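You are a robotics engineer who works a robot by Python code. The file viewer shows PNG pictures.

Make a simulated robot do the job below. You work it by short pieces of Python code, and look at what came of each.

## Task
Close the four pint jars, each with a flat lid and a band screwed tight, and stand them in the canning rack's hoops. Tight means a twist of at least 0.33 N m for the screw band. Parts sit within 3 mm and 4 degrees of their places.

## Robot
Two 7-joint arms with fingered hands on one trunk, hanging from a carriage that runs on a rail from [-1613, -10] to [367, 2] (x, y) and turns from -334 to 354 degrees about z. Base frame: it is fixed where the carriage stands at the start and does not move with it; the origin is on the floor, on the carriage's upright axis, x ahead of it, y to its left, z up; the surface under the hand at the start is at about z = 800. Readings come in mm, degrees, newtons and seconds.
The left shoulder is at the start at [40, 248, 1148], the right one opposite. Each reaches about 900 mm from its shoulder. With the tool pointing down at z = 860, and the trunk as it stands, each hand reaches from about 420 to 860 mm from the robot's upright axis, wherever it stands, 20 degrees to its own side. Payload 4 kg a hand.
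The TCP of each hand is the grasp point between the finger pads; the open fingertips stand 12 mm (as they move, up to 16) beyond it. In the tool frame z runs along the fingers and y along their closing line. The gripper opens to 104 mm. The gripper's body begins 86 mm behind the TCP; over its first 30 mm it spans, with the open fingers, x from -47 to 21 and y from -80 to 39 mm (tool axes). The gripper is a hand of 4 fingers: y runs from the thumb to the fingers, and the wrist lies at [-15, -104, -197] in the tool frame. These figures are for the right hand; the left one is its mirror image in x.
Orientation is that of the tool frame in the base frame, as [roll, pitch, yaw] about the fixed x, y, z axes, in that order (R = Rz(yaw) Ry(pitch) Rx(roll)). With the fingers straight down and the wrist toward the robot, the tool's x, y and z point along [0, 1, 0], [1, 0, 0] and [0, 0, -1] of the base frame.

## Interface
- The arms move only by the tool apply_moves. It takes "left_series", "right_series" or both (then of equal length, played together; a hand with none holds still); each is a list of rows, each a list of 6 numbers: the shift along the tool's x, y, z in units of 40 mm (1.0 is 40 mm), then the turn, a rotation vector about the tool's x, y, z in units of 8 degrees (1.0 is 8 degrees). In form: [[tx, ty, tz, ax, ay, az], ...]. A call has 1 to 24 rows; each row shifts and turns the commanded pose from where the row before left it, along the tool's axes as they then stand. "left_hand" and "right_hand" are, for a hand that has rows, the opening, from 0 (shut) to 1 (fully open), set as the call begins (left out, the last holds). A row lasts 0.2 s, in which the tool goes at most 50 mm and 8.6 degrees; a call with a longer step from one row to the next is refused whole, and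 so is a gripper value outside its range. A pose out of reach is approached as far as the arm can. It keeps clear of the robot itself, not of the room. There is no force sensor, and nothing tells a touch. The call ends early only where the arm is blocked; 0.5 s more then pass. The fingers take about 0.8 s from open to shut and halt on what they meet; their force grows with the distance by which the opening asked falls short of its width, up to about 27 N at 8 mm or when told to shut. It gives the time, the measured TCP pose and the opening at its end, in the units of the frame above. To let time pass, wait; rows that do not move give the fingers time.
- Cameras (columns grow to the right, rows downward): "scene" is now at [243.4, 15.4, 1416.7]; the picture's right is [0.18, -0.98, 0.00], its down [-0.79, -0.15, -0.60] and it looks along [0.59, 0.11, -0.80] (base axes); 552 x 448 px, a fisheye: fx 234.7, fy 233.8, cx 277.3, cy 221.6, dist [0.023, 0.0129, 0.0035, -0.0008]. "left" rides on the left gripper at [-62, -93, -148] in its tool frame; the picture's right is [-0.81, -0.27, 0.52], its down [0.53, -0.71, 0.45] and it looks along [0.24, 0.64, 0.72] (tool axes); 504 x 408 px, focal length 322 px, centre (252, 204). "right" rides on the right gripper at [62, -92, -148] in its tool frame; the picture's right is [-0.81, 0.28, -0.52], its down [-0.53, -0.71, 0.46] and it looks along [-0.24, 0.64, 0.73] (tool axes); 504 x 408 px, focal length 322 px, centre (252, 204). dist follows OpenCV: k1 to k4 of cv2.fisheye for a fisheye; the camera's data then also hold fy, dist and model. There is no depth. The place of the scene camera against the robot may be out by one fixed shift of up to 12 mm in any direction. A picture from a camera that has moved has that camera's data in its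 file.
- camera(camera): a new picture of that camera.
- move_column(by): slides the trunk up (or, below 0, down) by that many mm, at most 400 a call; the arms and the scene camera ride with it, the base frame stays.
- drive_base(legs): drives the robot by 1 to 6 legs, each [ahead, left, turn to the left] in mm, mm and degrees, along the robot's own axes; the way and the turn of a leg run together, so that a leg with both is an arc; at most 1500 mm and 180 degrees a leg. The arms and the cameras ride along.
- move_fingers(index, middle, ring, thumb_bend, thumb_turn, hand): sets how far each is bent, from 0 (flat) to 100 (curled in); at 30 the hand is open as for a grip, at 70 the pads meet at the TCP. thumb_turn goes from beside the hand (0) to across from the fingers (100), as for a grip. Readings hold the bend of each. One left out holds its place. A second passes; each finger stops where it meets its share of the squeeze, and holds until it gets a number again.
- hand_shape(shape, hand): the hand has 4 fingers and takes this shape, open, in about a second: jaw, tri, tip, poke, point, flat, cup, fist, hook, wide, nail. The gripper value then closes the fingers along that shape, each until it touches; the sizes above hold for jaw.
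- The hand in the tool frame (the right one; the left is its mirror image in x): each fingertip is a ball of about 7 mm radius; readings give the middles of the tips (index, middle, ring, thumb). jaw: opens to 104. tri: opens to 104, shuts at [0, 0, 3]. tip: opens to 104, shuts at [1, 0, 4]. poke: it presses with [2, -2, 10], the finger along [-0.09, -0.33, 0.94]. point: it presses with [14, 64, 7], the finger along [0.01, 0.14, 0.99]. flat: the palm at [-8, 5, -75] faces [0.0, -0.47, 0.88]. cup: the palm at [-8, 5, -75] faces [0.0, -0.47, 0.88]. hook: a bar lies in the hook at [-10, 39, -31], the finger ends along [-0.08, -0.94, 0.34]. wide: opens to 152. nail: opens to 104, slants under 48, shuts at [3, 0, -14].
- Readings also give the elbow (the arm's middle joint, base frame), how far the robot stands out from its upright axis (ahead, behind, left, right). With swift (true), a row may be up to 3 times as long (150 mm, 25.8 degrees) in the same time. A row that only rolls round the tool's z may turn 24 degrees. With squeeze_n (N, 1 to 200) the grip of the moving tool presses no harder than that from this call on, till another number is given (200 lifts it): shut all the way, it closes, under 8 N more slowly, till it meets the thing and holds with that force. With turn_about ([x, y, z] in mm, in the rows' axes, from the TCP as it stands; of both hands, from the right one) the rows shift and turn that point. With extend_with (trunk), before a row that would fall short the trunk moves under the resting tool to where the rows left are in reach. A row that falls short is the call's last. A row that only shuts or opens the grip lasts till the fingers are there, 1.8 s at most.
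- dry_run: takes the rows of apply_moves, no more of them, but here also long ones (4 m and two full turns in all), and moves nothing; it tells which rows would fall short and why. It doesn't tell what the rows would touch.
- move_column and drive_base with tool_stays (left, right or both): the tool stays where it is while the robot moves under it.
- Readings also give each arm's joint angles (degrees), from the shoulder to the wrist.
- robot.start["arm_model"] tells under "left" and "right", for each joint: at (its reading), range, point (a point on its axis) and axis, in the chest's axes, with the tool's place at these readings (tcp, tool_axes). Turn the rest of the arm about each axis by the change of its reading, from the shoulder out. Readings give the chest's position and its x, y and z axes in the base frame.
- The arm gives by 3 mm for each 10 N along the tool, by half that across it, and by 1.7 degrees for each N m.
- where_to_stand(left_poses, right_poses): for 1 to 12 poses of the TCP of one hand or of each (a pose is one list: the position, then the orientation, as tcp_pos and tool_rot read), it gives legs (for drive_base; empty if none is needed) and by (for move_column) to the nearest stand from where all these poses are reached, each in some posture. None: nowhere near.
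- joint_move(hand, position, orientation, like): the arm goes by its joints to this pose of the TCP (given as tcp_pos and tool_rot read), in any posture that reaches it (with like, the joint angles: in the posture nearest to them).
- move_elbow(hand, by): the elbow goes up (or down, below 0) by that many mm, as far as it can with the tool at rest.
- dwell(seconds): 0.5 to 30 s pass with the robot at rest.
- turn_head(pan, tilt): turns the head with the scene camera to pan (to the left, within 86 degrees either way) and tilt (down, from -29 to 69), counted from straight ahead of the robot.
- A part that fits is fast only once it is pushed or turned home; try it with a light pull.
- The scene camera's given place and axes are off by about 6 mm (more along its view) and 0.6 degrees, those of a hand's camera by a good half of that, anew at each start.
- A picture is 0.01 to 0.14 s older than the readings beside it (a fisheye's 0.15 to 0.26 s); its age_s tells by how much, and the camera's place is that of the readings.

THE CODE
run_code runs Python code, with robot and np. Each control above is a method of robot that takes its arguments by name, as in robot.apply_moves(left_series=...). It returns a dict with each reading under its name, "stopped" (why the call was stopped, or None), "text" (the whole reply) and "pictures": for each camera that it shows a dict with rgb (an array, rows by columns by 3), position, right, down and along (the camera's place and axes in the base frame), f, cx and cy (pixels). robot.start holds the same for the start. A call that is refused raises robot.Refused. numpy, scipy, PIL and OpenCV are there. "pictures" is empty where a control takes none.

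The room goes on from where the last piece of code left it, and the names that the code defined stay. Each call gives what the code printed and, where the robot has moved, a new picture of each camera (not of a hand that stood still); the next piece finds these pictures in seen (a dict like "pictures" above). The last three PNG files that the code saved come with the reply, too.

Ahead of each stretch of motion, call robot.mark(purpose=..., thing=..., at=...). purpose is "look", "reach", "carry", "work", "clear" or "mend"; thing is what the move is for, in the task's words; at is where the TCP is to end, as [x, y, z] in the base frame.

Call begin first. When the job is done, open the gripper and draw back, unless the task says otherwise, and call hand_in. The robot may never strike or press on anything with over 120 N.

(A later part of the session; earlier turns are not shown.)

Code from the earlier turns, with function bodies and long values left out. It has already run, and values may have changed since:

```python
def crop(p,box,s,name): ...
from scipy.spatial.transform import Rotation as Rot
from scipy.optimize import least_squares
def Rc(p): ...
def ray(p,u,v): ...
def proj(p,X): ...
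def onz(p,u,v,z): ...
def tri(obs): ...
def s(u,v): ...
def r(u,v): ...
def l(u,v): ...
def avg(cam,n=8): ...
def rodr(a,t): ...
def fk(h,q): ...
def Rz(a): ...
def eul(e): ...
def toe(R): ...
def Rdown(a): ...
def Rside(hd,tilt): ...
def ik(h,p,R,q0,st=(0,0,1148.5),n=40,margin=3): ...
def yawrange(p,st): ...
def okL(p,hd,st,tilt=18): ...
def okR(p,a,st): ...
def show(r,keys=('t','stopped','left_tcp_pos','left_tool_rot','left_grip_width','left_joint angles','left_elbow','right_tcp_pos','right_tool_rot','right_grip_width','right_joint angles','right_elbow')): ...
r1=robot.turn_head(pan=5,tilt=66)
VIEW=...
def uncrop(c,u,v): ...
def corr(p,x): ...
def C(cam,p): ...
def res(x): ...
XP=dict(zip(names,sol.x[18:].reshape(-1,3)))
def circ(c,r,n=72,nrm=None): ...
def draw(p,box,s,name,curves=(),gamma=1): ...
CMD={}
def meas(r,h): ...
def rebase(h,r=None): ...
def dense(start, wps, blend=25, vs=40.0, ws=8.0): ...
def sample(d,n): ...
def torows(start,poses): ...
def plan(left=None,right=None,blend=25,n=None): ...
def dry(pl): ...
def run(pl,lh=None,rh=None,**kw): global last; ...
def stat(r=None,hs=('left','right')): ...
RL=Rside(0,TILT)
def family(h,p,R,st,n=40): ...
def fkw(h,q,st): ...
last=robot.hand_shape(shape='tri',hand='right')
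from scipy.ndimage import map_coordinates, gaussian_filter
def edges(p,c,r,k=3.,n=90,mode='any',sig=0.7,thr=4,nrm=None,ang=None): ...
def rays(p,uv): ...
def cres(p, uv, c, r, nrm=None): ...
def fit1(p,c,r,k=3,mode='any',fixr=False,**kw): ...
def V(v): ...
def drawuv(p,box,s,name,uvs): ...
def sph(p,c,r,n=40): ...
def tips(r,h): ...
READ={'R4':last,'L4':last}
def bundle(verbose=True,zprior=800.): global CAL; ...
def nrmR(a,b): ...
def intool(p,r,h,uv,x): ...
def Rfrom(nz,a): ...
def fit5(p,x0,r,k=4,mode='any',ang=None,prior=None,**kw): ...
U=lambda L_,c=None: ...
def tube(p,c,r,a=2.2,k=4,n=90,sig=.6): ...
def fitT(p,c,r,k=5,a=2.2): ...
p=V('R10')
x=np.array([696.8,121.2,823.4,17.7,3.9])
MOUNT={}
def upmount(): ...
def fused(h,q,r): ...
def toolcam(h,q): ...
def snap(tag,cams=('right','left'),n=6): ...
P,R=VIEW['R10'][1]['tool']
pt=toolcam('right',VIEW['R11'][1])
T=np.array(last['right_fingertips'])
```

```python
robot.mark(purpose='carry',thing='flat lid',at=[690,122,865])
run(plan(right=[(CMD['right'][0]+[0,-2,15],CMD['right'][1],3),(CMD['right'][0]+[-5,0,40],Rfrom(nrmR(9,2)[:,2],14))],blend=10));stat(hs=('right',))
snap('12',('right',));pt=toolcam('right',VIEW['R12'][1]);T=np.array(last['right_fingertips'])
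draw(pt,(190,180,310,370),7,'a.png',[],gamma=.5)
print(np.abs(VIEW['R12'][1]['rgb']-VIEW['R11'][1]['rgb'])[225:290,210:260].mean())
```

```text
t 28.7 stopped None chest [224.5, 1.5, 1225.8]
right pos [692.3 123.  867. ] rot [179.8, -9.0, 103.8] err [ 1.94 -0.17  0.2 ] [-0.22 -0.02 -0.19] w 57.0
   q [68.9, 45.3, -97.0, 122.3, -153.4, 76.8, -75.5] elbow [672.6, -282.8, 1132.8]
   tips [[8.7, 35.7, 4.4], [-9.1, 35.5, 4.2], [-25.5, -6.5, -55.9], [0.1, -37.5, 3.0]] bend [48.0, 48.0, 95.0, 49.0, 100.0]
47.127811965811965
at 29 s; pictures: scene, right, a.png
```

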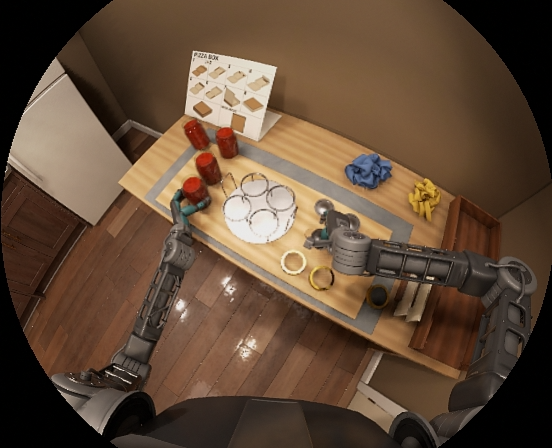

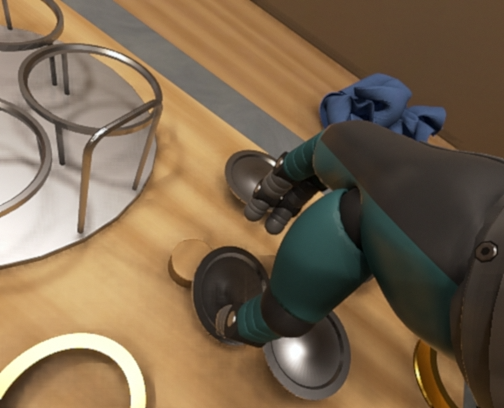

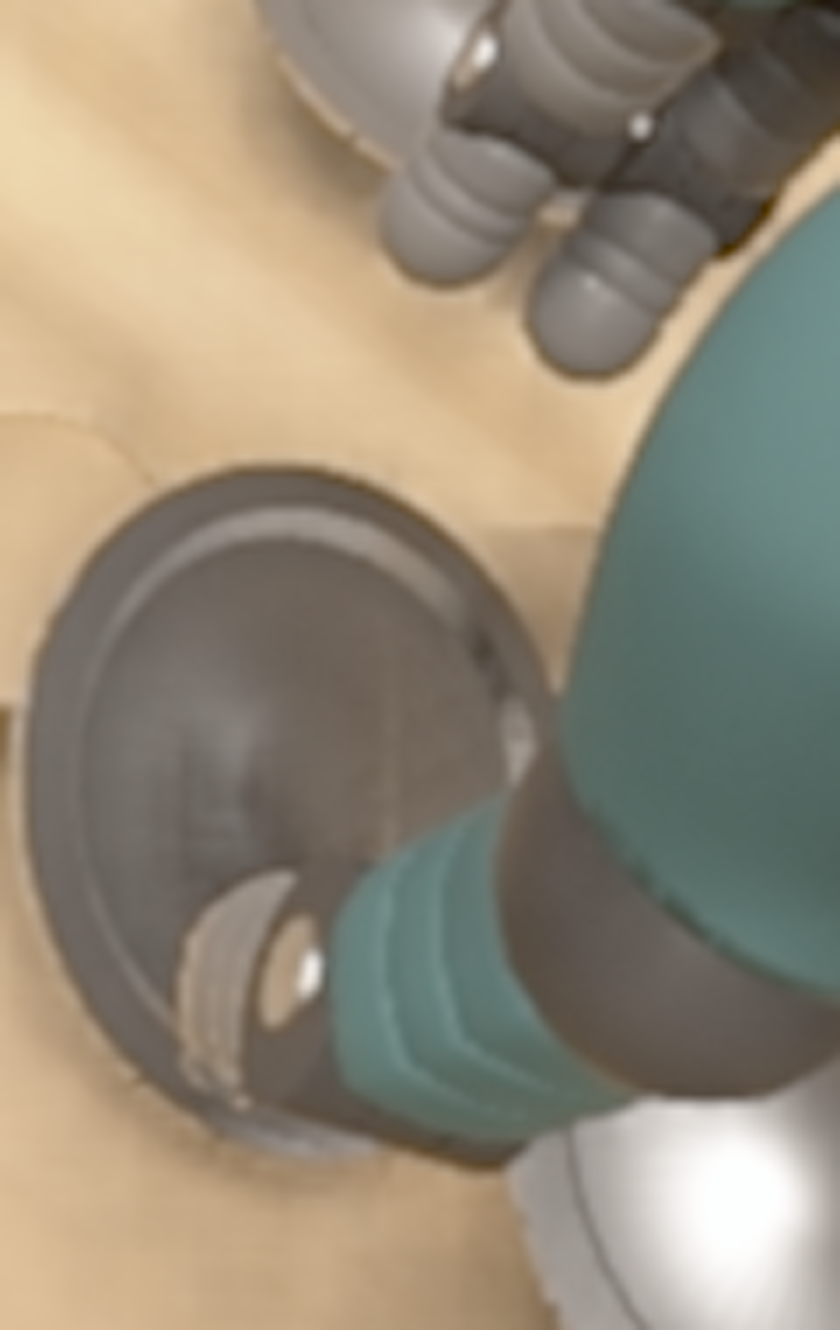

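```python
cr=(190,180,7)
o12=U([(280,464),(200,478),(120,530),(60,610),(28,710),(28,820),(55,930),(105,1025),(170,1100),(310,1158),(380,485),(470,550),(530,635)])
i12=U([(285,505),(210,523),(140,575),(85,680),(78,800),(100,920),(150,1010),(370,527),(450,590),(515,700)])
def fit2(pp,o_,i_,x0,w=0.):
    s_=least_squares(lambda x:np.r_[cres(pp,o_,x[:3],32.8,nrmR(*x[3:5])),cres(pp,i_,x[:3],27.8,nrmR(*x[3:5])),w*(x[2]-x0[2])],x0);return s_.x,np.sqrt(np.mean(s_.fun**2))
x12,e=fit2(V('R12'),o12,i12,[696,121,823,18,4]);print(x12,e)
E_=circ(x12[:3],33.4,360,nrmR(*x12[3:5]));print('low',E_[E_[:,2].argmin()])
o11=U([(350,240),(270,253),(195,300),(135,375),(100,480),(98,590),(120,700),(170,800),(240,885),(440,255),(520,285),(600,345),(640,390)])
i11=U([(375,284),(300,298),(230,345),(178,430),(160,540),(175,660),(225,770),(300,850),(470,300),(560,355),(635,435)])
pt=toolcam('right',VIEW['R11'][1])
for w in (0,.3):
    x11,e=fit2(pt,o11,i11,[-2.5,-1,2,0,0],w);print('in tool, grip 11',x11,e)
    E_=circ(x11[:3]+[0,0,1],33.4,360,nrmR(*x11[3:5]))
    for t in np.array(READ['R11']['right_fingertips'])[[0,1,3]]:
        d=np.linalg.norm(E_-t,axis=1);print('   tip',t,'edge',E_[d.argmin()],round(d.min(),1))
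draw(pt,(190,180,310,370),7,'a.png',[circ(x11[:3],32.8,72,nrmR(*x11[3:5])),circ(x11[:3],27.8,72,nrmR(*x11[3:5]))],gamma=.5)
draw(V('R12'),(150,200,380,408),5,'b.png',[circ(x12[:3],32.8,72,nrmR(*x12[3:5]))],gamma=.6)
```

```text
[691.39 117.32 824.35  17.61   2.71] 0.3727598002739669
low [696.38  85.91 814.13]
in tool, grip 11 [-2.17  0.51  1.69  0.64  1.8 ] 0.4519531753312352
   tip [ 8.3 37.   4.4] edge [ 7.04 32.61  2.76] 4.9
   tip [-9.1 38.   3.7] edge [-8.53 33.29  3.25] 4.8
   tip [  0.3 -37.7   2.7] edge [  0.16 -32.81   2.25] 4.9
in tool, grip 11 [-2.22  0.65  1.92  0.53  1.8 ] 0.452058097486823
   tip [ 8.3 37.   4.4] edge [ 6.99 32.76  2.92] 4.7
   tip [-9.1 38.   3.7] edge [-8.01 33.54  3.4 ] 4.6
   tip [  0.3 -37.7   2.7] edge [  0.1  -32.66   2.53] 5.0
at 29 s; pictures: a.png, b.png
```

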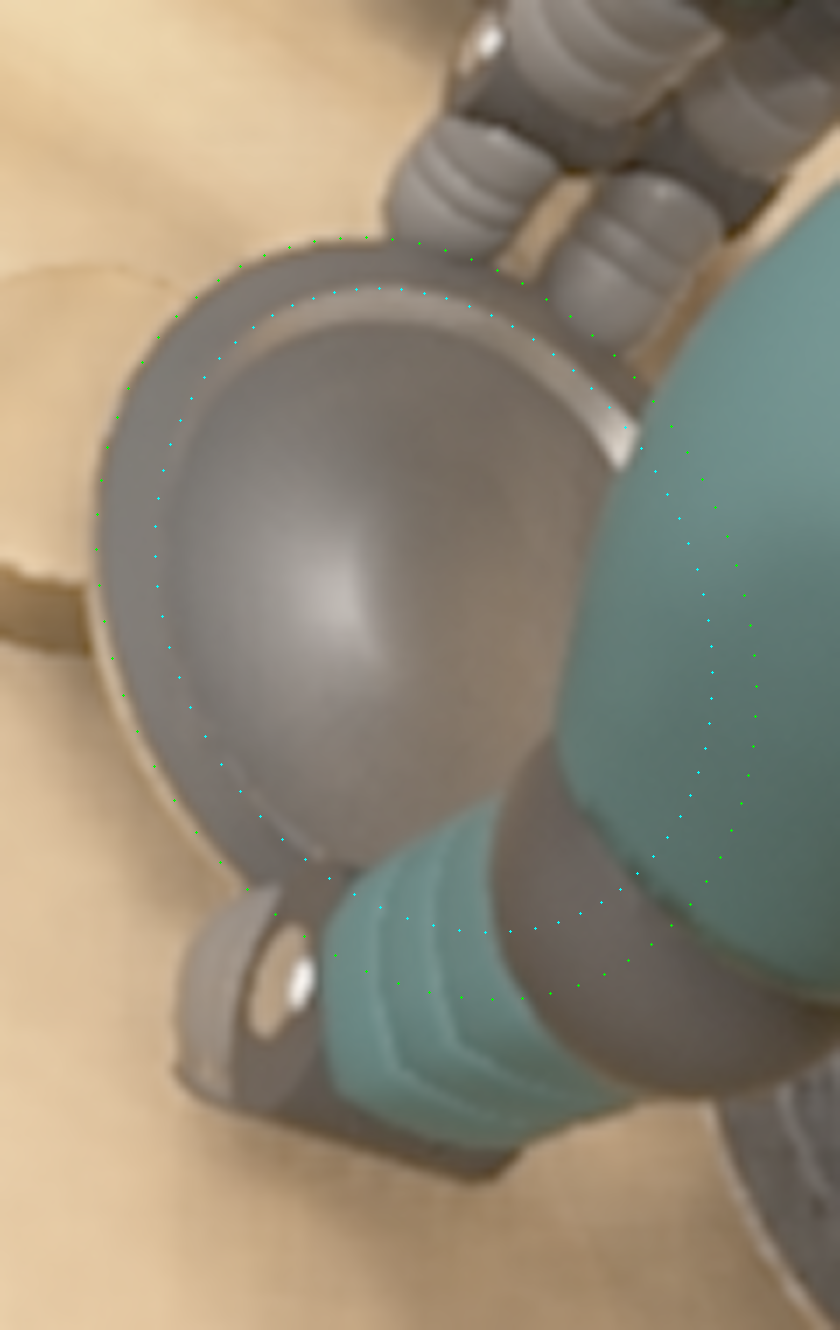

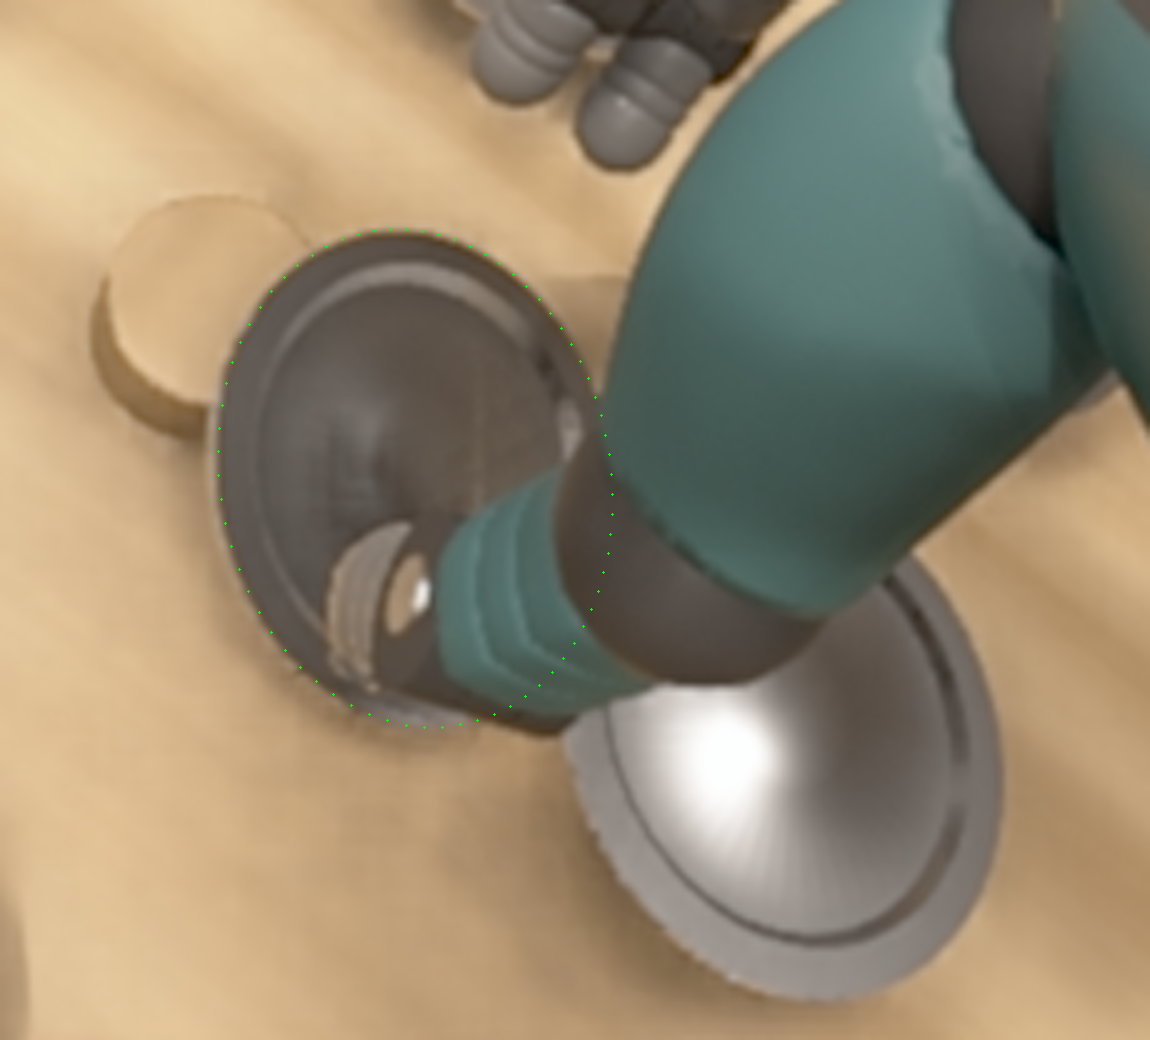

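```python
OFF={'right':np.array([1.4,0.0,-0.6]),'left':np.array([1.2,0.8,1.0])}
def Rx(a): return Rot.from_euler('x',a,degrees=True).as_matrix()
Rg=Rdown(-5)@Rx(-1.2)
print((np.array([[0,37,4.3],[0,-37,3.]])@Rg.T))
cl=XP['lidNR'].copy();tip_in=np.array([-0.4,-0.8,-3.5])  # top face of the lid in the tool frame
pg=cl-Rg@tip_in;print(pg)
pl=plan(right=[(pg-OFF['right']+[0,3,32],Rg),(pg-OFF['right']+[0,0,16],Rg,2),(pg-OFF['right'],Rg,4)],blend=12);print(dry(pl))
robot.mark(purpose='reach',thing='flat lid',at=[float(v) for v in pg])
run(pl,rh=0.75);stat(hs=('right',))
snap('13',('right',));P,R=VIEW['R13'][1]['tool'];print('pred',R.T@(cl-P))
c,r_,uv,e=fit1(V('R13'),cl,32.8,4,fixr=True);print(c,e,len(uv),'tool',R.T@(c-P))
pt=toolcam('right',VIEW['R13'][1]);T=np.array(last['right_fingertips'])
drawuv(pt,(190,170,330,370),6,'a.png',[uv,proj(pt,sph(pt,T[0],7)),proj(pt,sph(pt,T[1],7))])
```

```text
[[ 36.94  -3.23  -3.52]
 [-36.79   3.22  -3.77]]
[693.6   61.17 824.33]
every row is in reach
right fingertips at the last pose, as now bent (base frame): [[730.0, 67.0, 821.0], [728.0, 49.0, 821.0], [683.0, 37.0, 880.0], [656.0, 64.0, 820.0]]
t 30.3 stopped None chest [224.7, 2.1, 1226.2]
right pos [693.9  60.5 824. ] rot [178.8, 0.2, 85.0] err [ 1.7  -0.67 -0.93] [-0.2   0.02  0.  ] w 77.0
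   q [64.7, 43.1, -99.3, 120.1, -154.4, 94.2, -63.6] elbow [666.8, -273.0, 1111.9]
   tips [[8.3, 46.5, 4.0], [-8.7, 46.2, 3.7], [-25.5, -6.5, -55.9], [0.3, -47.0, 2.8]] bend [40.0, 40.0, 95.0, 41.0, 99.0]
pred [ 0.18 -0.75 -3.17]
[693.26  60.32 827.81] 0.1653284385861157 43 tool [-0.3  -0.15 -3.16]
at 30 s; pictures: scene, right, a.png
```

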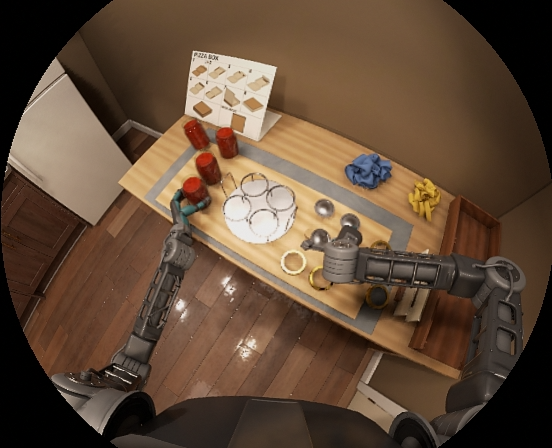

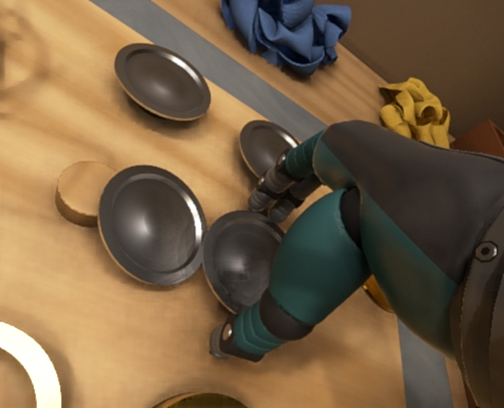

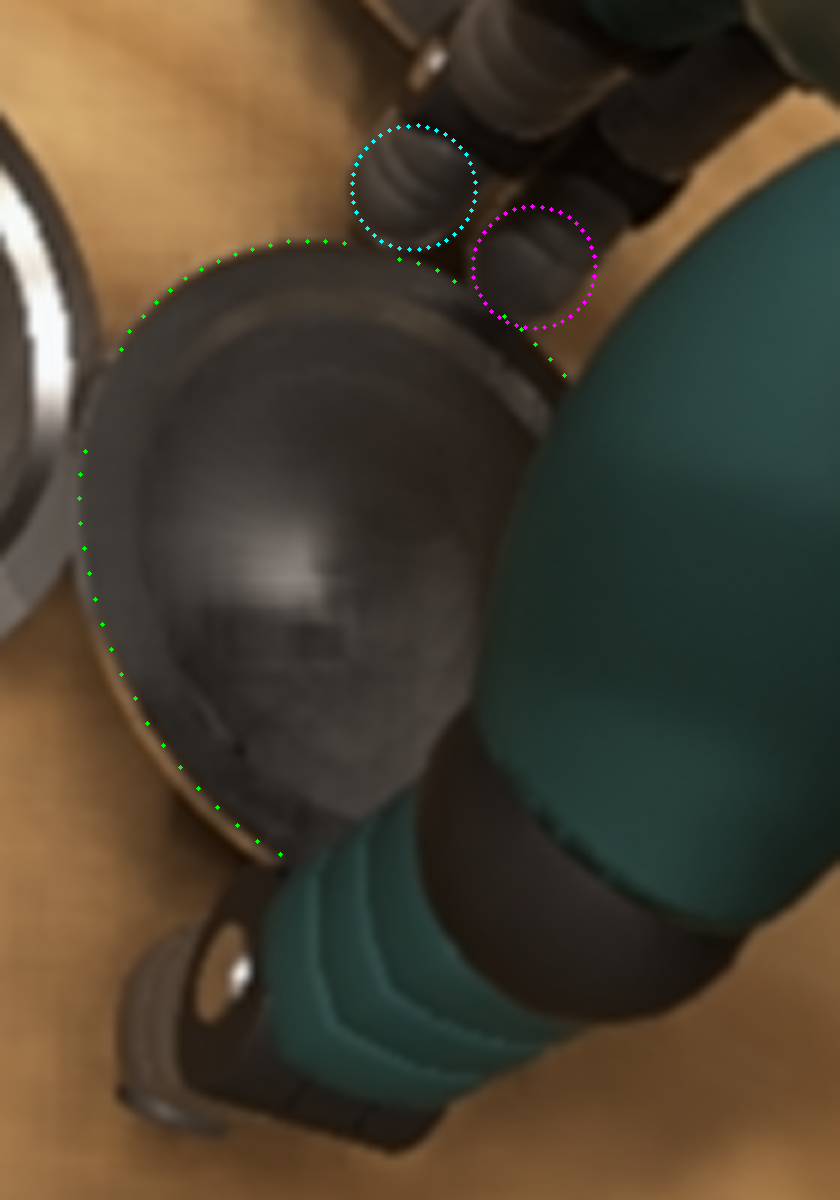

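```python
run(plan(right=[CMD['right']],n=1),rh=0.56);stat(hs=('right',))
snap('14',('right',));pt=toolcam('right',VIEW['R14'][1]);T=np.array(last['right_fingertips'])
draw(pt,(190,180,310,370),7,'a.png',[circ([-.3,-.15,-3.16],32.8),circ([-.3,-.15,-3.16],27.8),sph(pt,T[0],7),sph(pt,T[1],7),sph(pt,T[3],7)],gamma=.5)
```

```text
t 31.6 stopped None chest [224.8, 2.1, 1226.2]
right pos [694.4  61.2 823.7] rot [178.9, 0.2, 85.1] err [ 2.2   0.03 -1.23] [-0.19  0.12  0.1 ] w 49.0
   q [64.7, 43.1, -99.3, 120.0, -154.5, 94.0, -63.5] elbow [668.7, -276.8, 1110.7]
   tips [[9.4, 32.4, 4.4], [-9.7, 32.2, 4.1], [-25.1, -7.2, -60.2], [0.1, -30.5, 2.4]] bend [50.0, 51.0, 98.0, 52.0, 100.0]
at 32 s; pictures: scene, right, a.png
```

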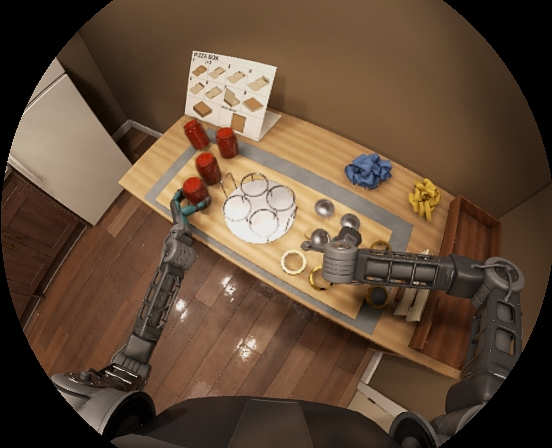

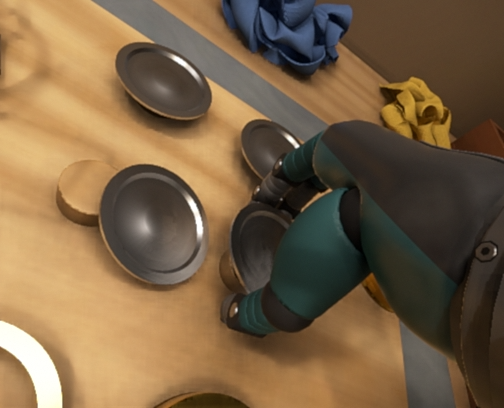

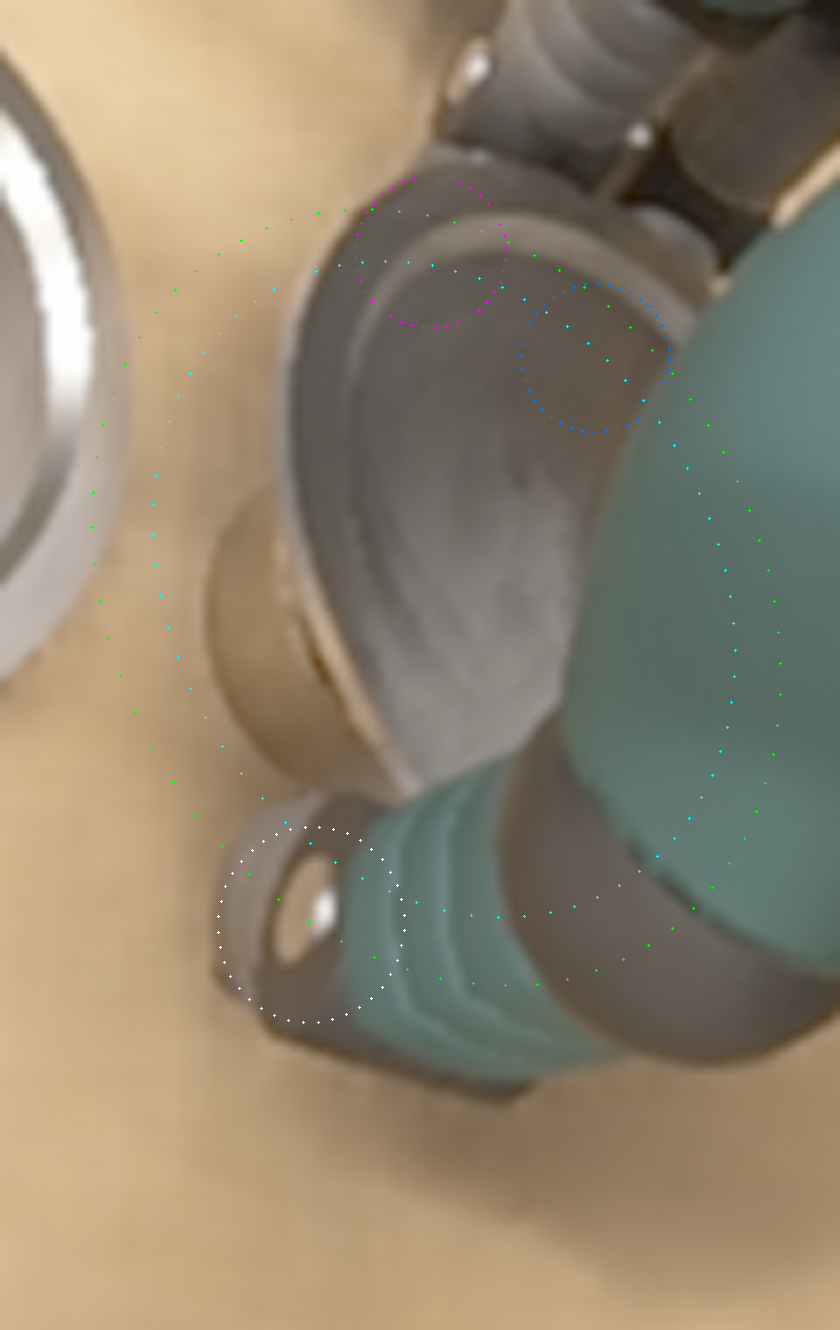

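```python
cr=(190,180,7)
o14=U([(480,163),(430,165),(380,190),(330,245),(298,330),(288,430),(300,540),(335,640),(380,725),(420,785),(550,178),(620,210),(690,260)])
i14=U([(490,213),(440,222),(390,260),(357,330),(348,430),(362,540),(560,225),(630,262),(695,315)])
for x0 in ([-5,0,-10,0,20],[-5,0,-10,0,-20]):
    x14,e=fit2(pt,o14,i14,x0);print('in tool',x14,e,nrmR(*x14[3:5])[:,2])
P,R=VIEW['R14'][1]['tool']
x14,e=fit2(pt,o14,i14,[-5,0,-10,0,20])
E_=circ(x14[:3]+nrmR(*x14[3:5])[:,2],33.4,360,nrmR(*x14[3:5]));Ew=P+E_@R.T
print('centre',P+R@x14[:3],'low',Ew[Ew[:,2].argmin()],'high',Ew[Ew[:,2].argmax()])
for t in T[[0,1,3]]:
    d=np.linalg.norm(E_-t,axis=1);print('   tip',t,'edge',E_[d.argmin()],round(d.min(),1))
draw(pt,(190,180,310,370),7,'a.png',[circ(x14[:3],32.8,72,nrmR(*x14[3:5])),circ(x14[:3],27.8,72,nrmR(*x14[3:5]))],gamma=.5)
a=robot.camera(camera='right');print(a.get('t'),np.abs(a['pictures']['right']['rgb']-VIEW['R14'][1]['rgb'])[200:300,220:280].mean())
print(last['text'])
```

```text
in tool [ -5.6    0.24 -17.96   7.15   8.95] 0.36371187381411174 [ 0.16 -0.12  0.98]
in tool [ -5.6    0.24 -17.96   7.15   8.95] 0.3637118738139794 [ 0.16 -0.12  0.98]
centre [693.43  55.17 841.24] low [709.31  26.67 834.04] high [677.36  84.   846.47]
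   tip [ 9.4 32.4  4.4] edge [  5.61  31.56 -14.75] 19.5
   tip [-9.7 32.2  4.1] edge [-11.98  32.47 -11.85] 16.1
   tip [  0.1 -30.5   2.4] edge [ -3.46 -32.92 -21.47] 24.3
None 0.6996481481481481
t: 31.6
left_tcp_pos: [609.5, 523.7, 863.4]
left_tool_rot: [179.1, 72.4, 179.4]
left_grip_width: 76.2
left_shape: jaw
left_bend: [44.0, 43.0, 44.0, 39.0, 99.0]
left_fingertips: [[-6.1, 39.6, 4.2], [11.2, 41.5, 4.2], [26.8, 41.5, 0.2], [0.0, -43.9, 4.0]]
left_joint angles: [-10.0, 22.2, -9.7, 106.6, -38.2, -30.7, 139.7]
left_elbow: [71.8, 336.9, 922.9]
right_tcp_pos: [694.4, 61.2, 823.7]
right_tool_rot: [178.9, 0.2, 85.1]
right_grip_width: 49.0
right_shape: tri
right_bend: [50.0, 51.0, 98.0, 52.0, 100.0]
right_fingertips: [[9.4, 32.4, 4.4], [-9.7, 32.2, 4.1], [-25.1, -7.2, -60.2], [0.1, -30.5, 2.4]]
right_joint angles: [64.7, 43.1, -99.3, 120.0, -154.5, 94.0, -63.5]
right_elbow: [668.7, -276.8, 1110.7]
right joints allow a turn about the tool's z of: [270.0, -90.0]
trunk travel left (down, up): [-428.0, 335.0]
robot x, y, heading: [225.4, 4.2, 26.8]
stands out: [615.0, 94.0, 436.0, 517.0]
chest position: [224.8, 2.1, 1226.2]
chest axes: [[0.8916, 0.4529, 0.0001], [-0.4529, 0.8916, 0.0], [-0.0001, 0.0, 1.0]]
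head pan, tilt: [5.0, 66.0]
at 32 s; pictures: a.png
```

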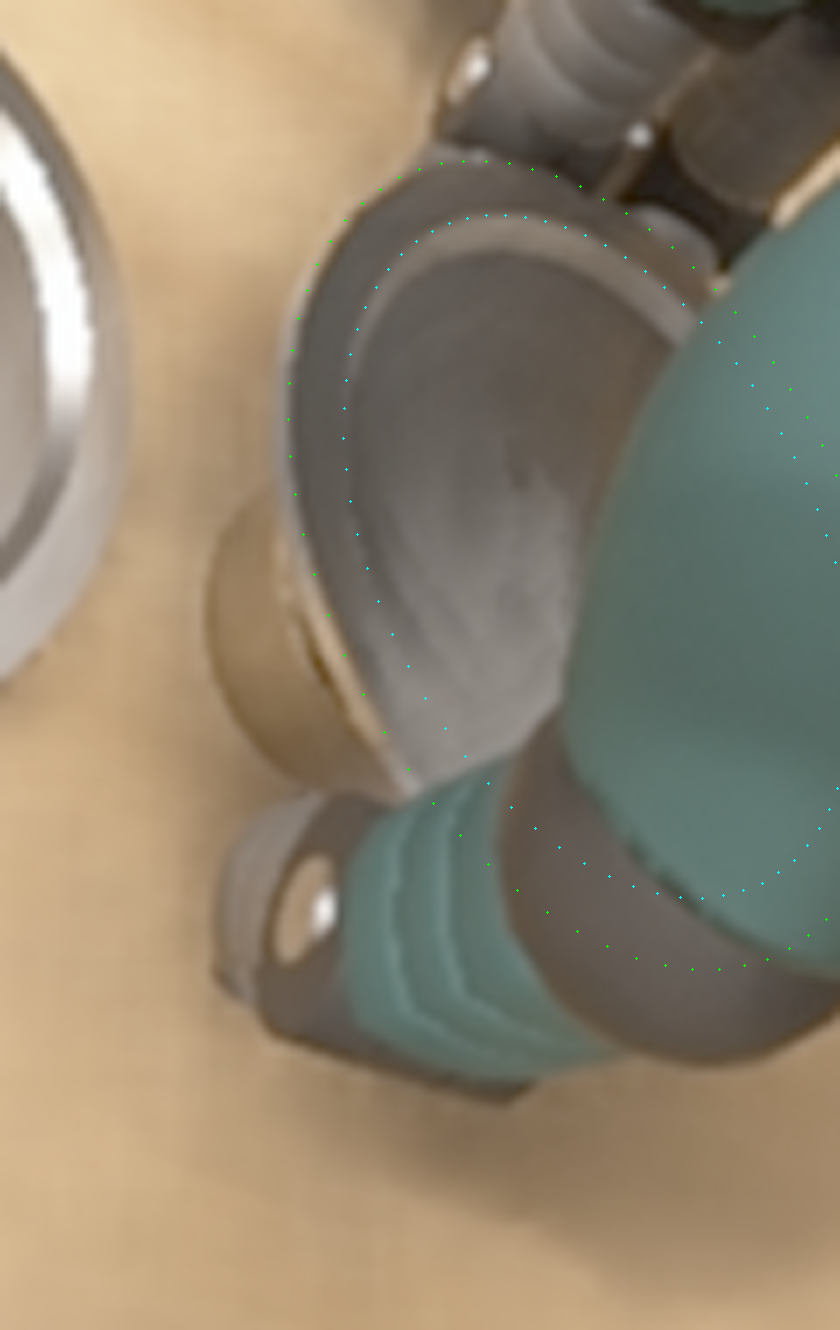

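```python
def capx(pt,uv,x):
    o,d=ray(pt,*uv);return o+d*(x-o[0])/d[0]
for nm,cr_,ui,um,ut in [('R14',(190,180,7),(470,72),(640,135),(305,908)),('R12',(190,180,7),(477,55),(641,125),(290,972)),('R11',(190,180,7),(482,45),(652,108),(283,980))]:
    pt=toolcam('right',VIEW[nm][1]);T=np.array(READ[nm]['right_fingertips']);print(nm,READ[nm]['right_bend'])
    for k,uv,t in (('idx',ui,T[0]),('mid',um,T[1]),('th',ut,T[3])):
        D=capx(pt,uncrop(cr_,*uv),t[0]+7.3);print('  ',k,'tip',t,'DIP',D,'slant',round(np.degrees(np.arctan2(abs(D[1])-abs(t[1]),t[2]-D[2])),1),'len',round(np.hypot(*(D-t)[1:]),1))
draw(toolcam('right',VIEW['R12'][1]),(235,135,340,245),11,'a.png',[],gamma=.5)
draw(toolcam('right',VIEW['R12'][1]),(205,285,300,360),11,'b.png',[],gamma=.5)
```

```text
R14 [50.0, 51.0, 98.0, 52.0, 100.0]
   idx tip [ 9.4 32.4  4.4] DIP [16.7  41.24 -9.39] slant 32.7 len 16.4
   mid tip [-9.7 32.2  4.1] DIP [-2.4  49.47 -6.64] slant 58.1 len 20.3
   th tip [  0.1 -30.5   2.4] DIP [  7.4  -36.52 -13.51] slant 20.7 len 17.0
R12 [48.0, 48.0, 95.0, 49.0, 100.0]
   idx tip [ 8.7 35.7  4.4] DIP [16.   45.49 -7.36] slant 39.8 len 15.3
   mid tip [-9.1 35.5  4.2] DIP [-1.8 49.8 -7.5] slant 50.7 len 18.5
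   th tip [  0.1 -37.5   3. ] DIP [  7.4  -41.33 -14.63] slant 12.3 len 18.0
R11 [47.0, 46.0, 98.0, 47.0, 99.0]
   idx tip [ 8.3 37.   4.4] DIP [15.6  47.82 -6.45] slant 44.9 len 15.3
   mid tip [-9.1 38.   3.7] DIP [-1.8  51.27 -8.75] slant 46.8 len 18.2
   th tip [  0.3 -37.7   2.7] DIP [  7.6  -41.94 -14.41] slant 13.9 len 17.6
at 32 s; pictures: a.png, b.png
```

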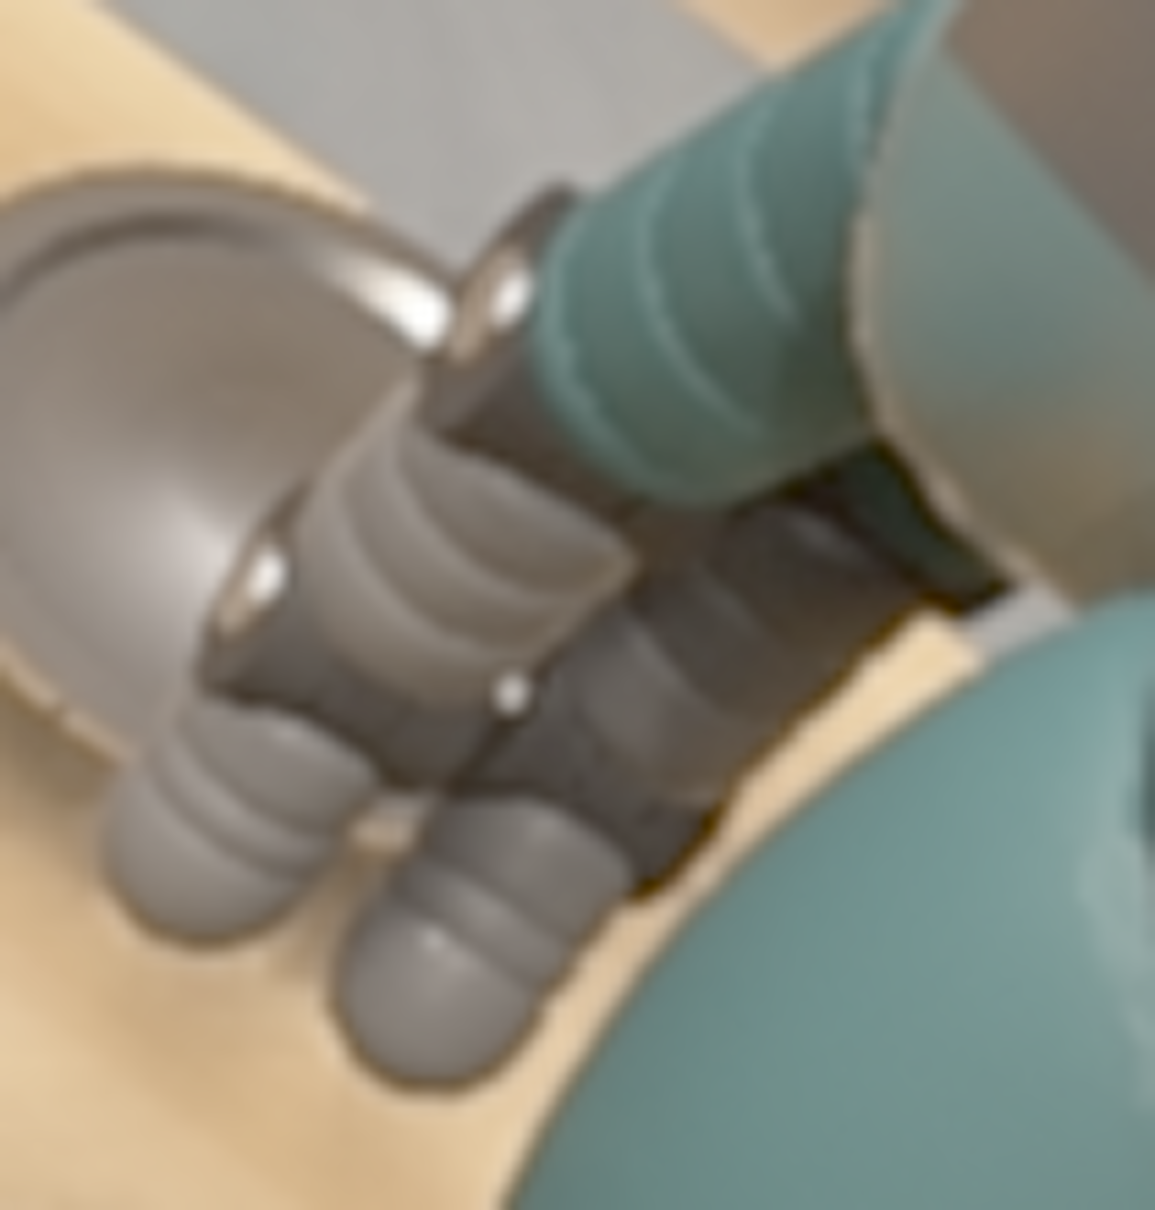

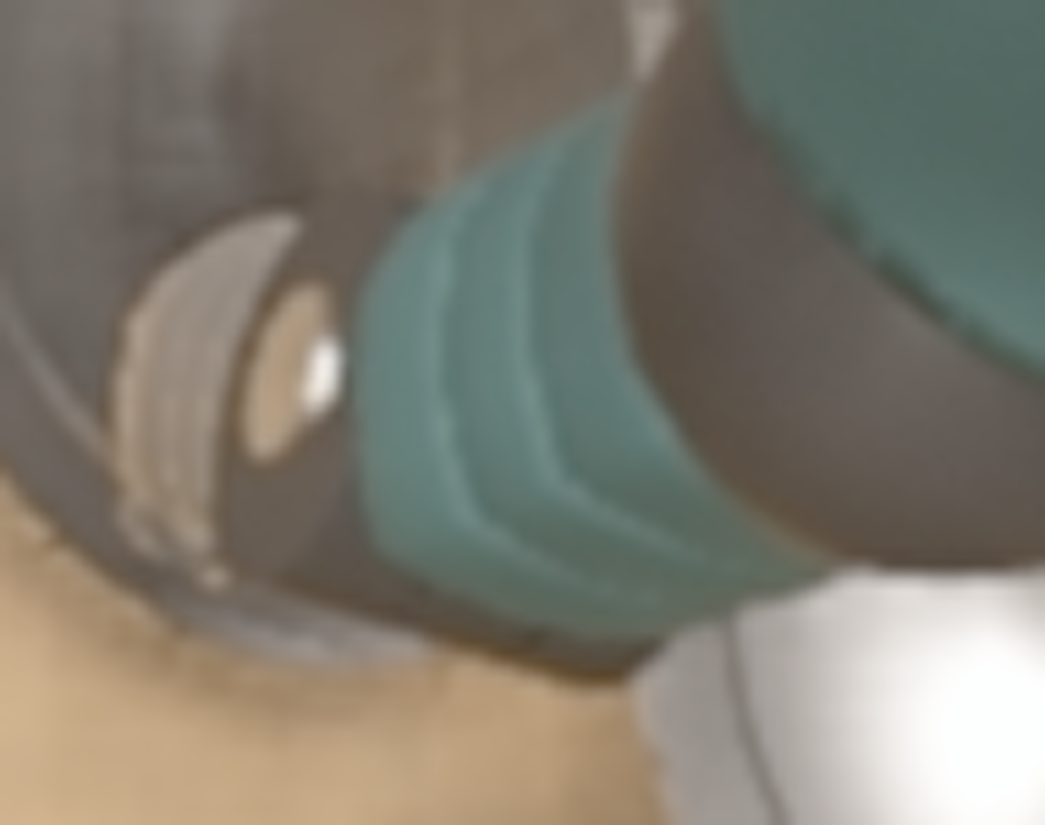

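```python
def Ry(a): return Rot.from_euler('y',a,degrees=True).as_matrix()
P,R=VIEW['R14'][1]['tool']
R2=CMD['right'][1]@Ry(-5);c2=P+R@Ry(-5)@x14[:3];sh=np.r_[XP['lidNR'][:2]-c2[:2],0.6];print(sh,R@Ry(-5)@nrmR(*x14[3:5])[:,2])
robot.mark(purpose='mend',thing='flat lid',at=[float(v) for v in P+sh])
run(plan(right=[(CMD['right'][0]+sh,R2)],n=2))
run(plan(right=[CMD['right']],n=1),rh=0.9);stat(hs=('right',))
snap('15',('right',));p=V('R15')
c,r_,uv,e=fit1(p,XP['lidNR'],32.8,8,fixr=True);print(c,e,len(uv))
drawuv(p,(170,170,330,390),6,'a.png',[uv])
```

```text
[-0.86  4.1   0.6 ] [-0.1   0.08 -0.99]
t 33.2 stopped None chest [224.3, 2.4, 1225.2]
right pos [693.5  65.5 825. ] rot [178.9, 4.8, 85.1] err [ 2.15  0.23 -0.53] [0.21 0.09 0.2 ] w 94.3
   q [67.1, 39.3, -100.6, 117.4, -150.5, 97.8, -65.0] elbow [673.8, -251.7, 1116.5]
   tips [[8.8, 53.7, 3.8], [-8.9, 54.6, 4.5], [-24.7, -7.0, -55.6], [-0.7, -54.8, 2.5]] bend [34.0, 34.0, 95.0, 34.0, 98.0]
[692.36  62.65 827.81] 0.21029398055066603 9
at 33 s; pictures: scene, right, a.png
```

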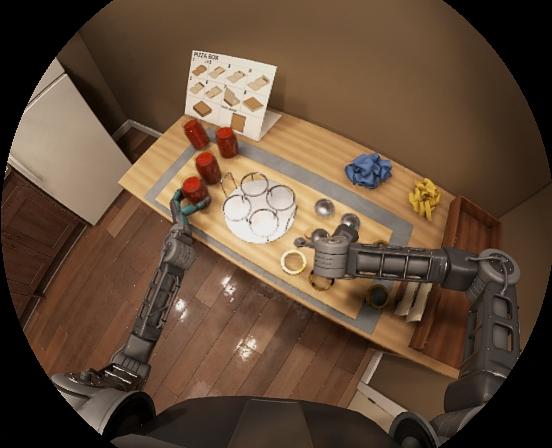

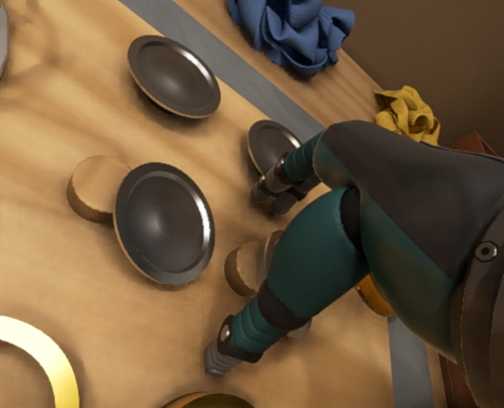

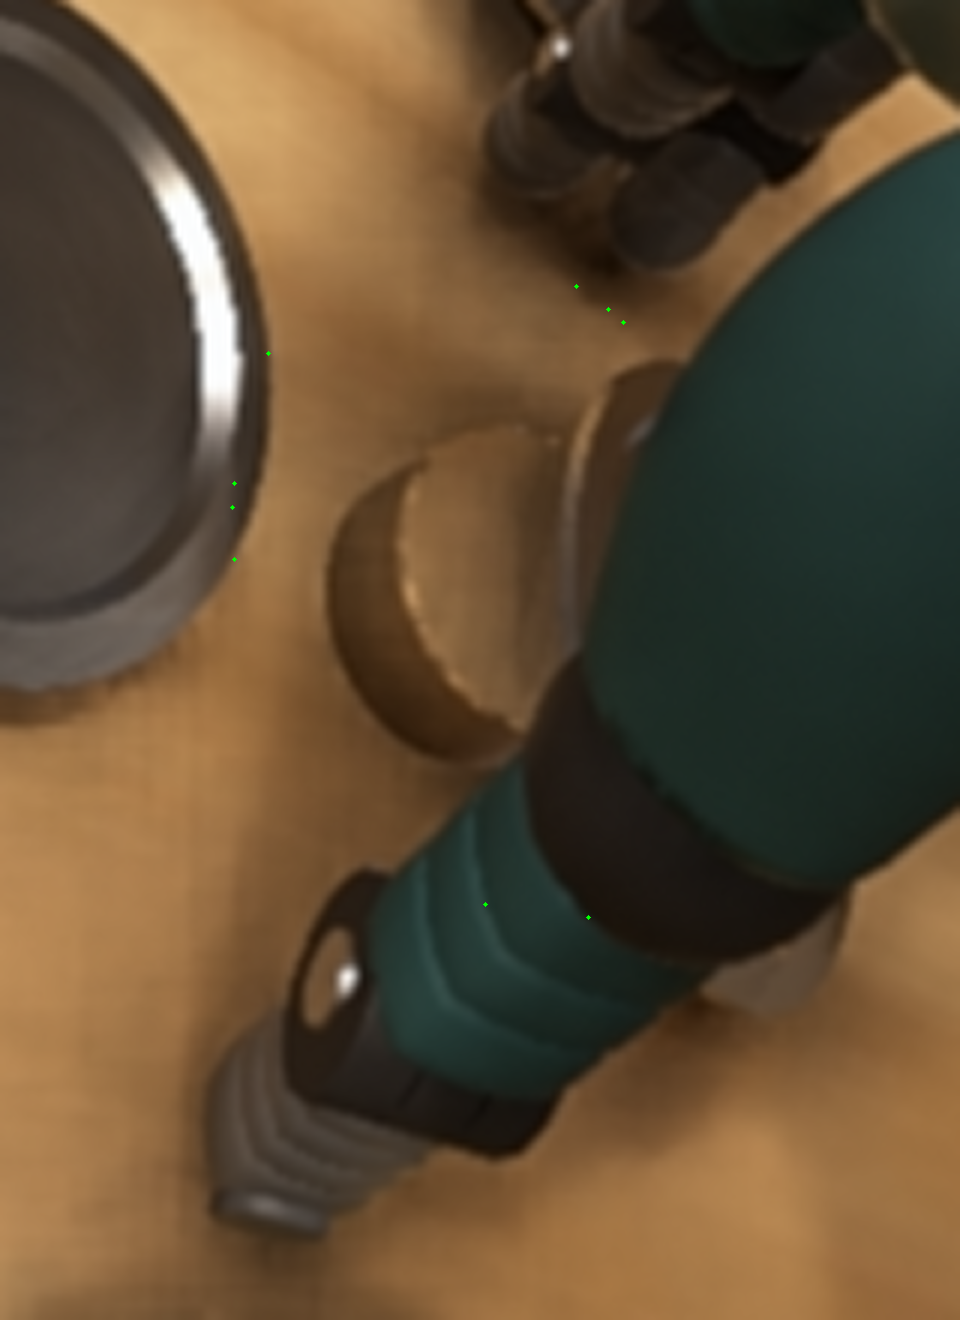

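```python
snap('15',('left',));pt=toolcam('left',VIEW['L15'][1]);p=V('L15')
c,r_,uv,e=fit1(p,XP['J1'],28.8,5,mode='red',fixr=True);xj,uv,e=fit5(p,[*c,0,0],28.8,2,mode='red');print('jar',c,xj,e)
P,R=VIEW['L15'][1]['tool'];JT=R.T@(c-P);print('sauce in tool',JT,R.T@np.array([0,0,1.]));JT0=JT.copy()
W1=np.array([548,230.]);HD=-30;RW=Rz(HD)@CMD['left'][1]
off=Rz(HD)@(c-CMD['left'][0]);pW=np.r_[W1-off[:2],CMD['left'][0][2]];print(pW)
z0=CMD['left'][0][2]
Rg=Rdown(0)@Rx(-1.0);cl=XP['lidFL'].copy();pg=cl-Rg@np.array([-0.4,12.7,-3.3])
pl=plan(left=[(CMD['left'][0]+[-2,0,18],RL,3),((555,460,z0+38),Rz(-10)@RL,1.5),((528,320,z0+38),Rz(-24)@RL,1.5),((*pW[:2],z0+22),RW,1.5),((*pW[:2],z0+6),RW,3)],
        right=[(CMD['right'][0]+[0,0,38],Rg),(pg-OFF['right']+[0,0,36],Rg)],blend=25)
print(len(pl['left']),dry(pl))
```

```text
jar [610.69 523.94 918.4 ] [609.41 522.91 919.21   0.09  -0.37] 0.19979042255845358
sauce in tool [-53.87  -0.04 -14.95] [-0.95  0.   -0.3 ]
[545.35 230.79 861.  ]
14 every row is in reach
left fingertips at the last pose, as now bent (base frame): [[571.0, 263.0, 871.0], [568.0, 267.0, 855.0], [560.0, 271.0, 841.0], [528.0, 191.0, 865.0]]
right fingertips at the last pose, as now bent (base frame): [[827.0, 166.0, 857.0], [827.0, 148.0, 857.0], [765.0, 132.0, 915.0], [718.0, 157.0, 856.0]]
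at 33 s; pictures: scene
```

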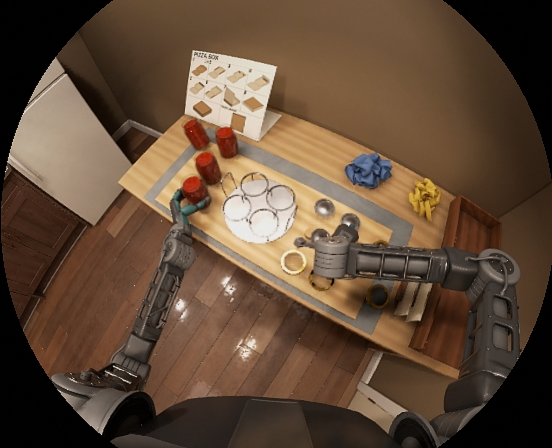

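```python
robot.mark(purpose='carry',thing='pint jar',at=[float(v) for v in pW])
run({h:v[:3] for h,v in pl.items()});stat()
snap('16',('left',));pt=toolcam('left',VIEW['L16'][1])
NJ=Rot.from_rotvec(np.cross([0,0,1],[-.954,0,-.3])/np.linalg.norm(np.cross([0,0,1],[-.954,0,-.3]))*np.arccos(-.3)).as_matrix()
def jarfit(v,c0=None,k=6):
    # sauce disc in the left tool frame; returns centre and axis in the tool frame
    pt=toolcam('left',VIEW[v][1]);x=np.r_[JT if c0 is None else c0,0,0]
    for kk in (k,3,1.5):
        uv=edges(pt,x[:3],28.8,kk,mode='red',nrm=NJ@nrmR(*x[3:]))
        s_=least_squares(lambda y:cres(pt,uv,y[:3],28.8,NJ@nrmR(*y[3:])),x,loss='cauchy',f_scale=.3);x=s_.x
    ok=np.abs(s_.fun)<.6;ax=(NJ@nrmR(*x[3:]))[:,2];P,R=VIEW[v][1]['tool']
    print(v,'sauce tool',x[:3],'axis',ax.round(3).tolist(),'n',ok.sum(),'| world',P+R@x[:3],'tilt deg',np.degrees((R@ax)[:2]))
    return x[:3],ax
jarfit('L15');jarfit('L16')
```

```text
t 34.3 stopped None chest [224.3, 1.4, 1225.0]
left pos [582.  495.4 888. ] rot [179.5, 72.2, 175.2] err [-1.24  0.35  0.07] [ 0.14 -0.21  0.14] w 74.5
   q [-16.1, 28.4, -9.7, 116.4, -32.7, -32.2, 138.1] elbow [31.9, 352.4, 941.2]
   tips [[-5.1, 40.0, 3.8], [11.9, 41.0, 4.1], [28.5, 41.0, 0.3], [1.1, -44.5, 3.8]] bend [45.0, 44.0, 44.0, 39.0, 100.0]
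right pos [692.5  65.5 853.5] rot [179.1, 1.0, 88.7] err [ 0.15 -0.9   0.33] [ 0.18  0.1  -0.1 ] w 94.5
   q [69.2, 43.7, -99.5, 122.9, -150.8, 94.5, -67.0] elbow [673.8, -276.4, 1129.4]
   tips [[8.8, 53.7, 3.8], [-8.9, 54.6, 4.5], [-24.7, -7.0, -55.6], [-0.7, -54.8, 2.5]] bend [34.0, 34.0, 95.0, 34.0, 98.0]
L15 sauce tool [-54.25  -1.07 -16.42] axis [-0.951, 0.003, -0.309] n 84 | world [609.41 522.9  919.21] tilt deg [-0.37 -0.09]
L16 sauce tool [-48.15  12.46   1.67] axis [-0.972, -0.022, -0.235] n 27 | world [599.14 506.69 933.51] tilt deg [ 4.06 -1.7 ]
at 34 s; pictures: scene, right, left
```

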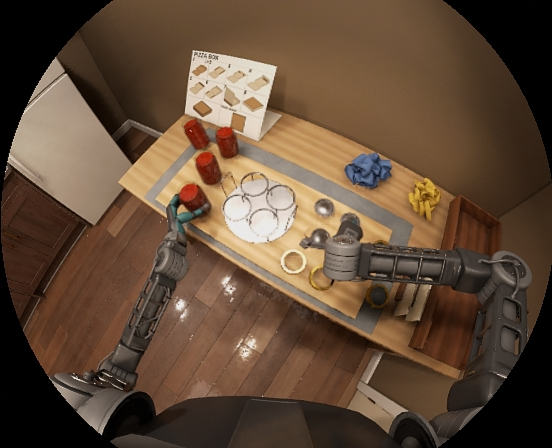

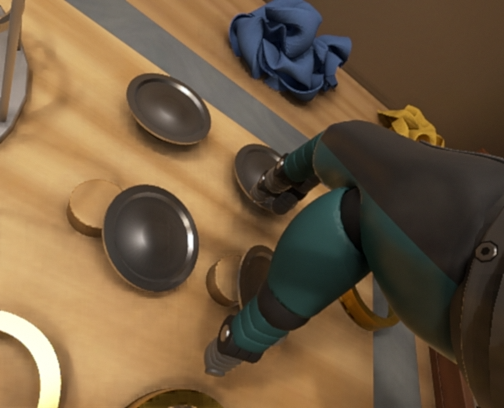

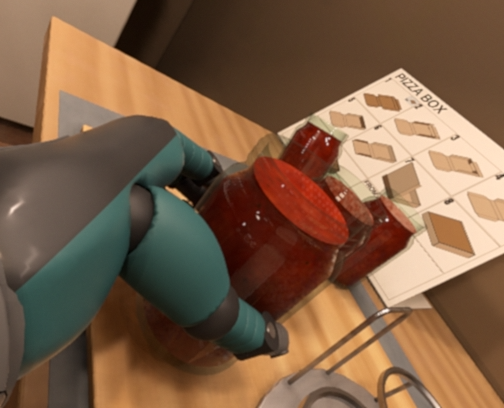

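```python
draw(V('L16'),(130,100,400,390),4,'a.png',[],gamma=.6)
draw(V('L15'),(130,100,400,390),4,'b.png',[],gamma=.6)
def redblob(p,seed):
    a=np.asarray(p['rgb'],float);m=gaussian_filter(a[...,0]-0.5*(a[...,1]+a[...,2]),1.);b=gaussian_filter(a[...,0],1.)
    return m,b
pt=toolcam('left',VIEW['L16'][1])
uvm=np.array([(254,166),(258,158),(266,156.5),(290,166),(318,186),(340,213),(348,236),(343,244),(330,243),(300,228),(272,202),(258,180)],float)
s_=least_squares(lambda y:cres(pt,uvm,y[:3],28.8,NJ@nrmR(*y[3:])),np.r_[JT,0,0]);print(s_.x)
x=s_.x
for kk in (4,2,1.5):
    uv=edges(pt,x[:3],28.8,kk,mode='red',nrm=NJ@nrmR(*x[3:]));s_=least_squares(lambda y:cres(pt,uv,y[:3],28.8,NJ@nrmR(*y[3:])),x,loss='cauchy',f_scale=.3);x=s_.x
P,R=VIEW['L16'][1]['tool'];ax=(NJ@nrmR(*x[3:]))[:,2];print(x,(np.abs(s_.fun)<.6).sum(),P+R@x[:3],np.degrees((R@ax)[:2]),np.degrees(ax))
drawuv(pt,(230,130,370,270),7,'c.png',[uv])
```

```text
[-47.71   0.03 -20.95  -1.84  -2.84]
[-47.66   0.52 -20.79  -1.44  -3.69] 86 [576.76 496.4  939.88] [-3.24  1.55] [-53.42   1.44 -20.67]
at 34 s; pictures: a.png, b.png, c.png
```

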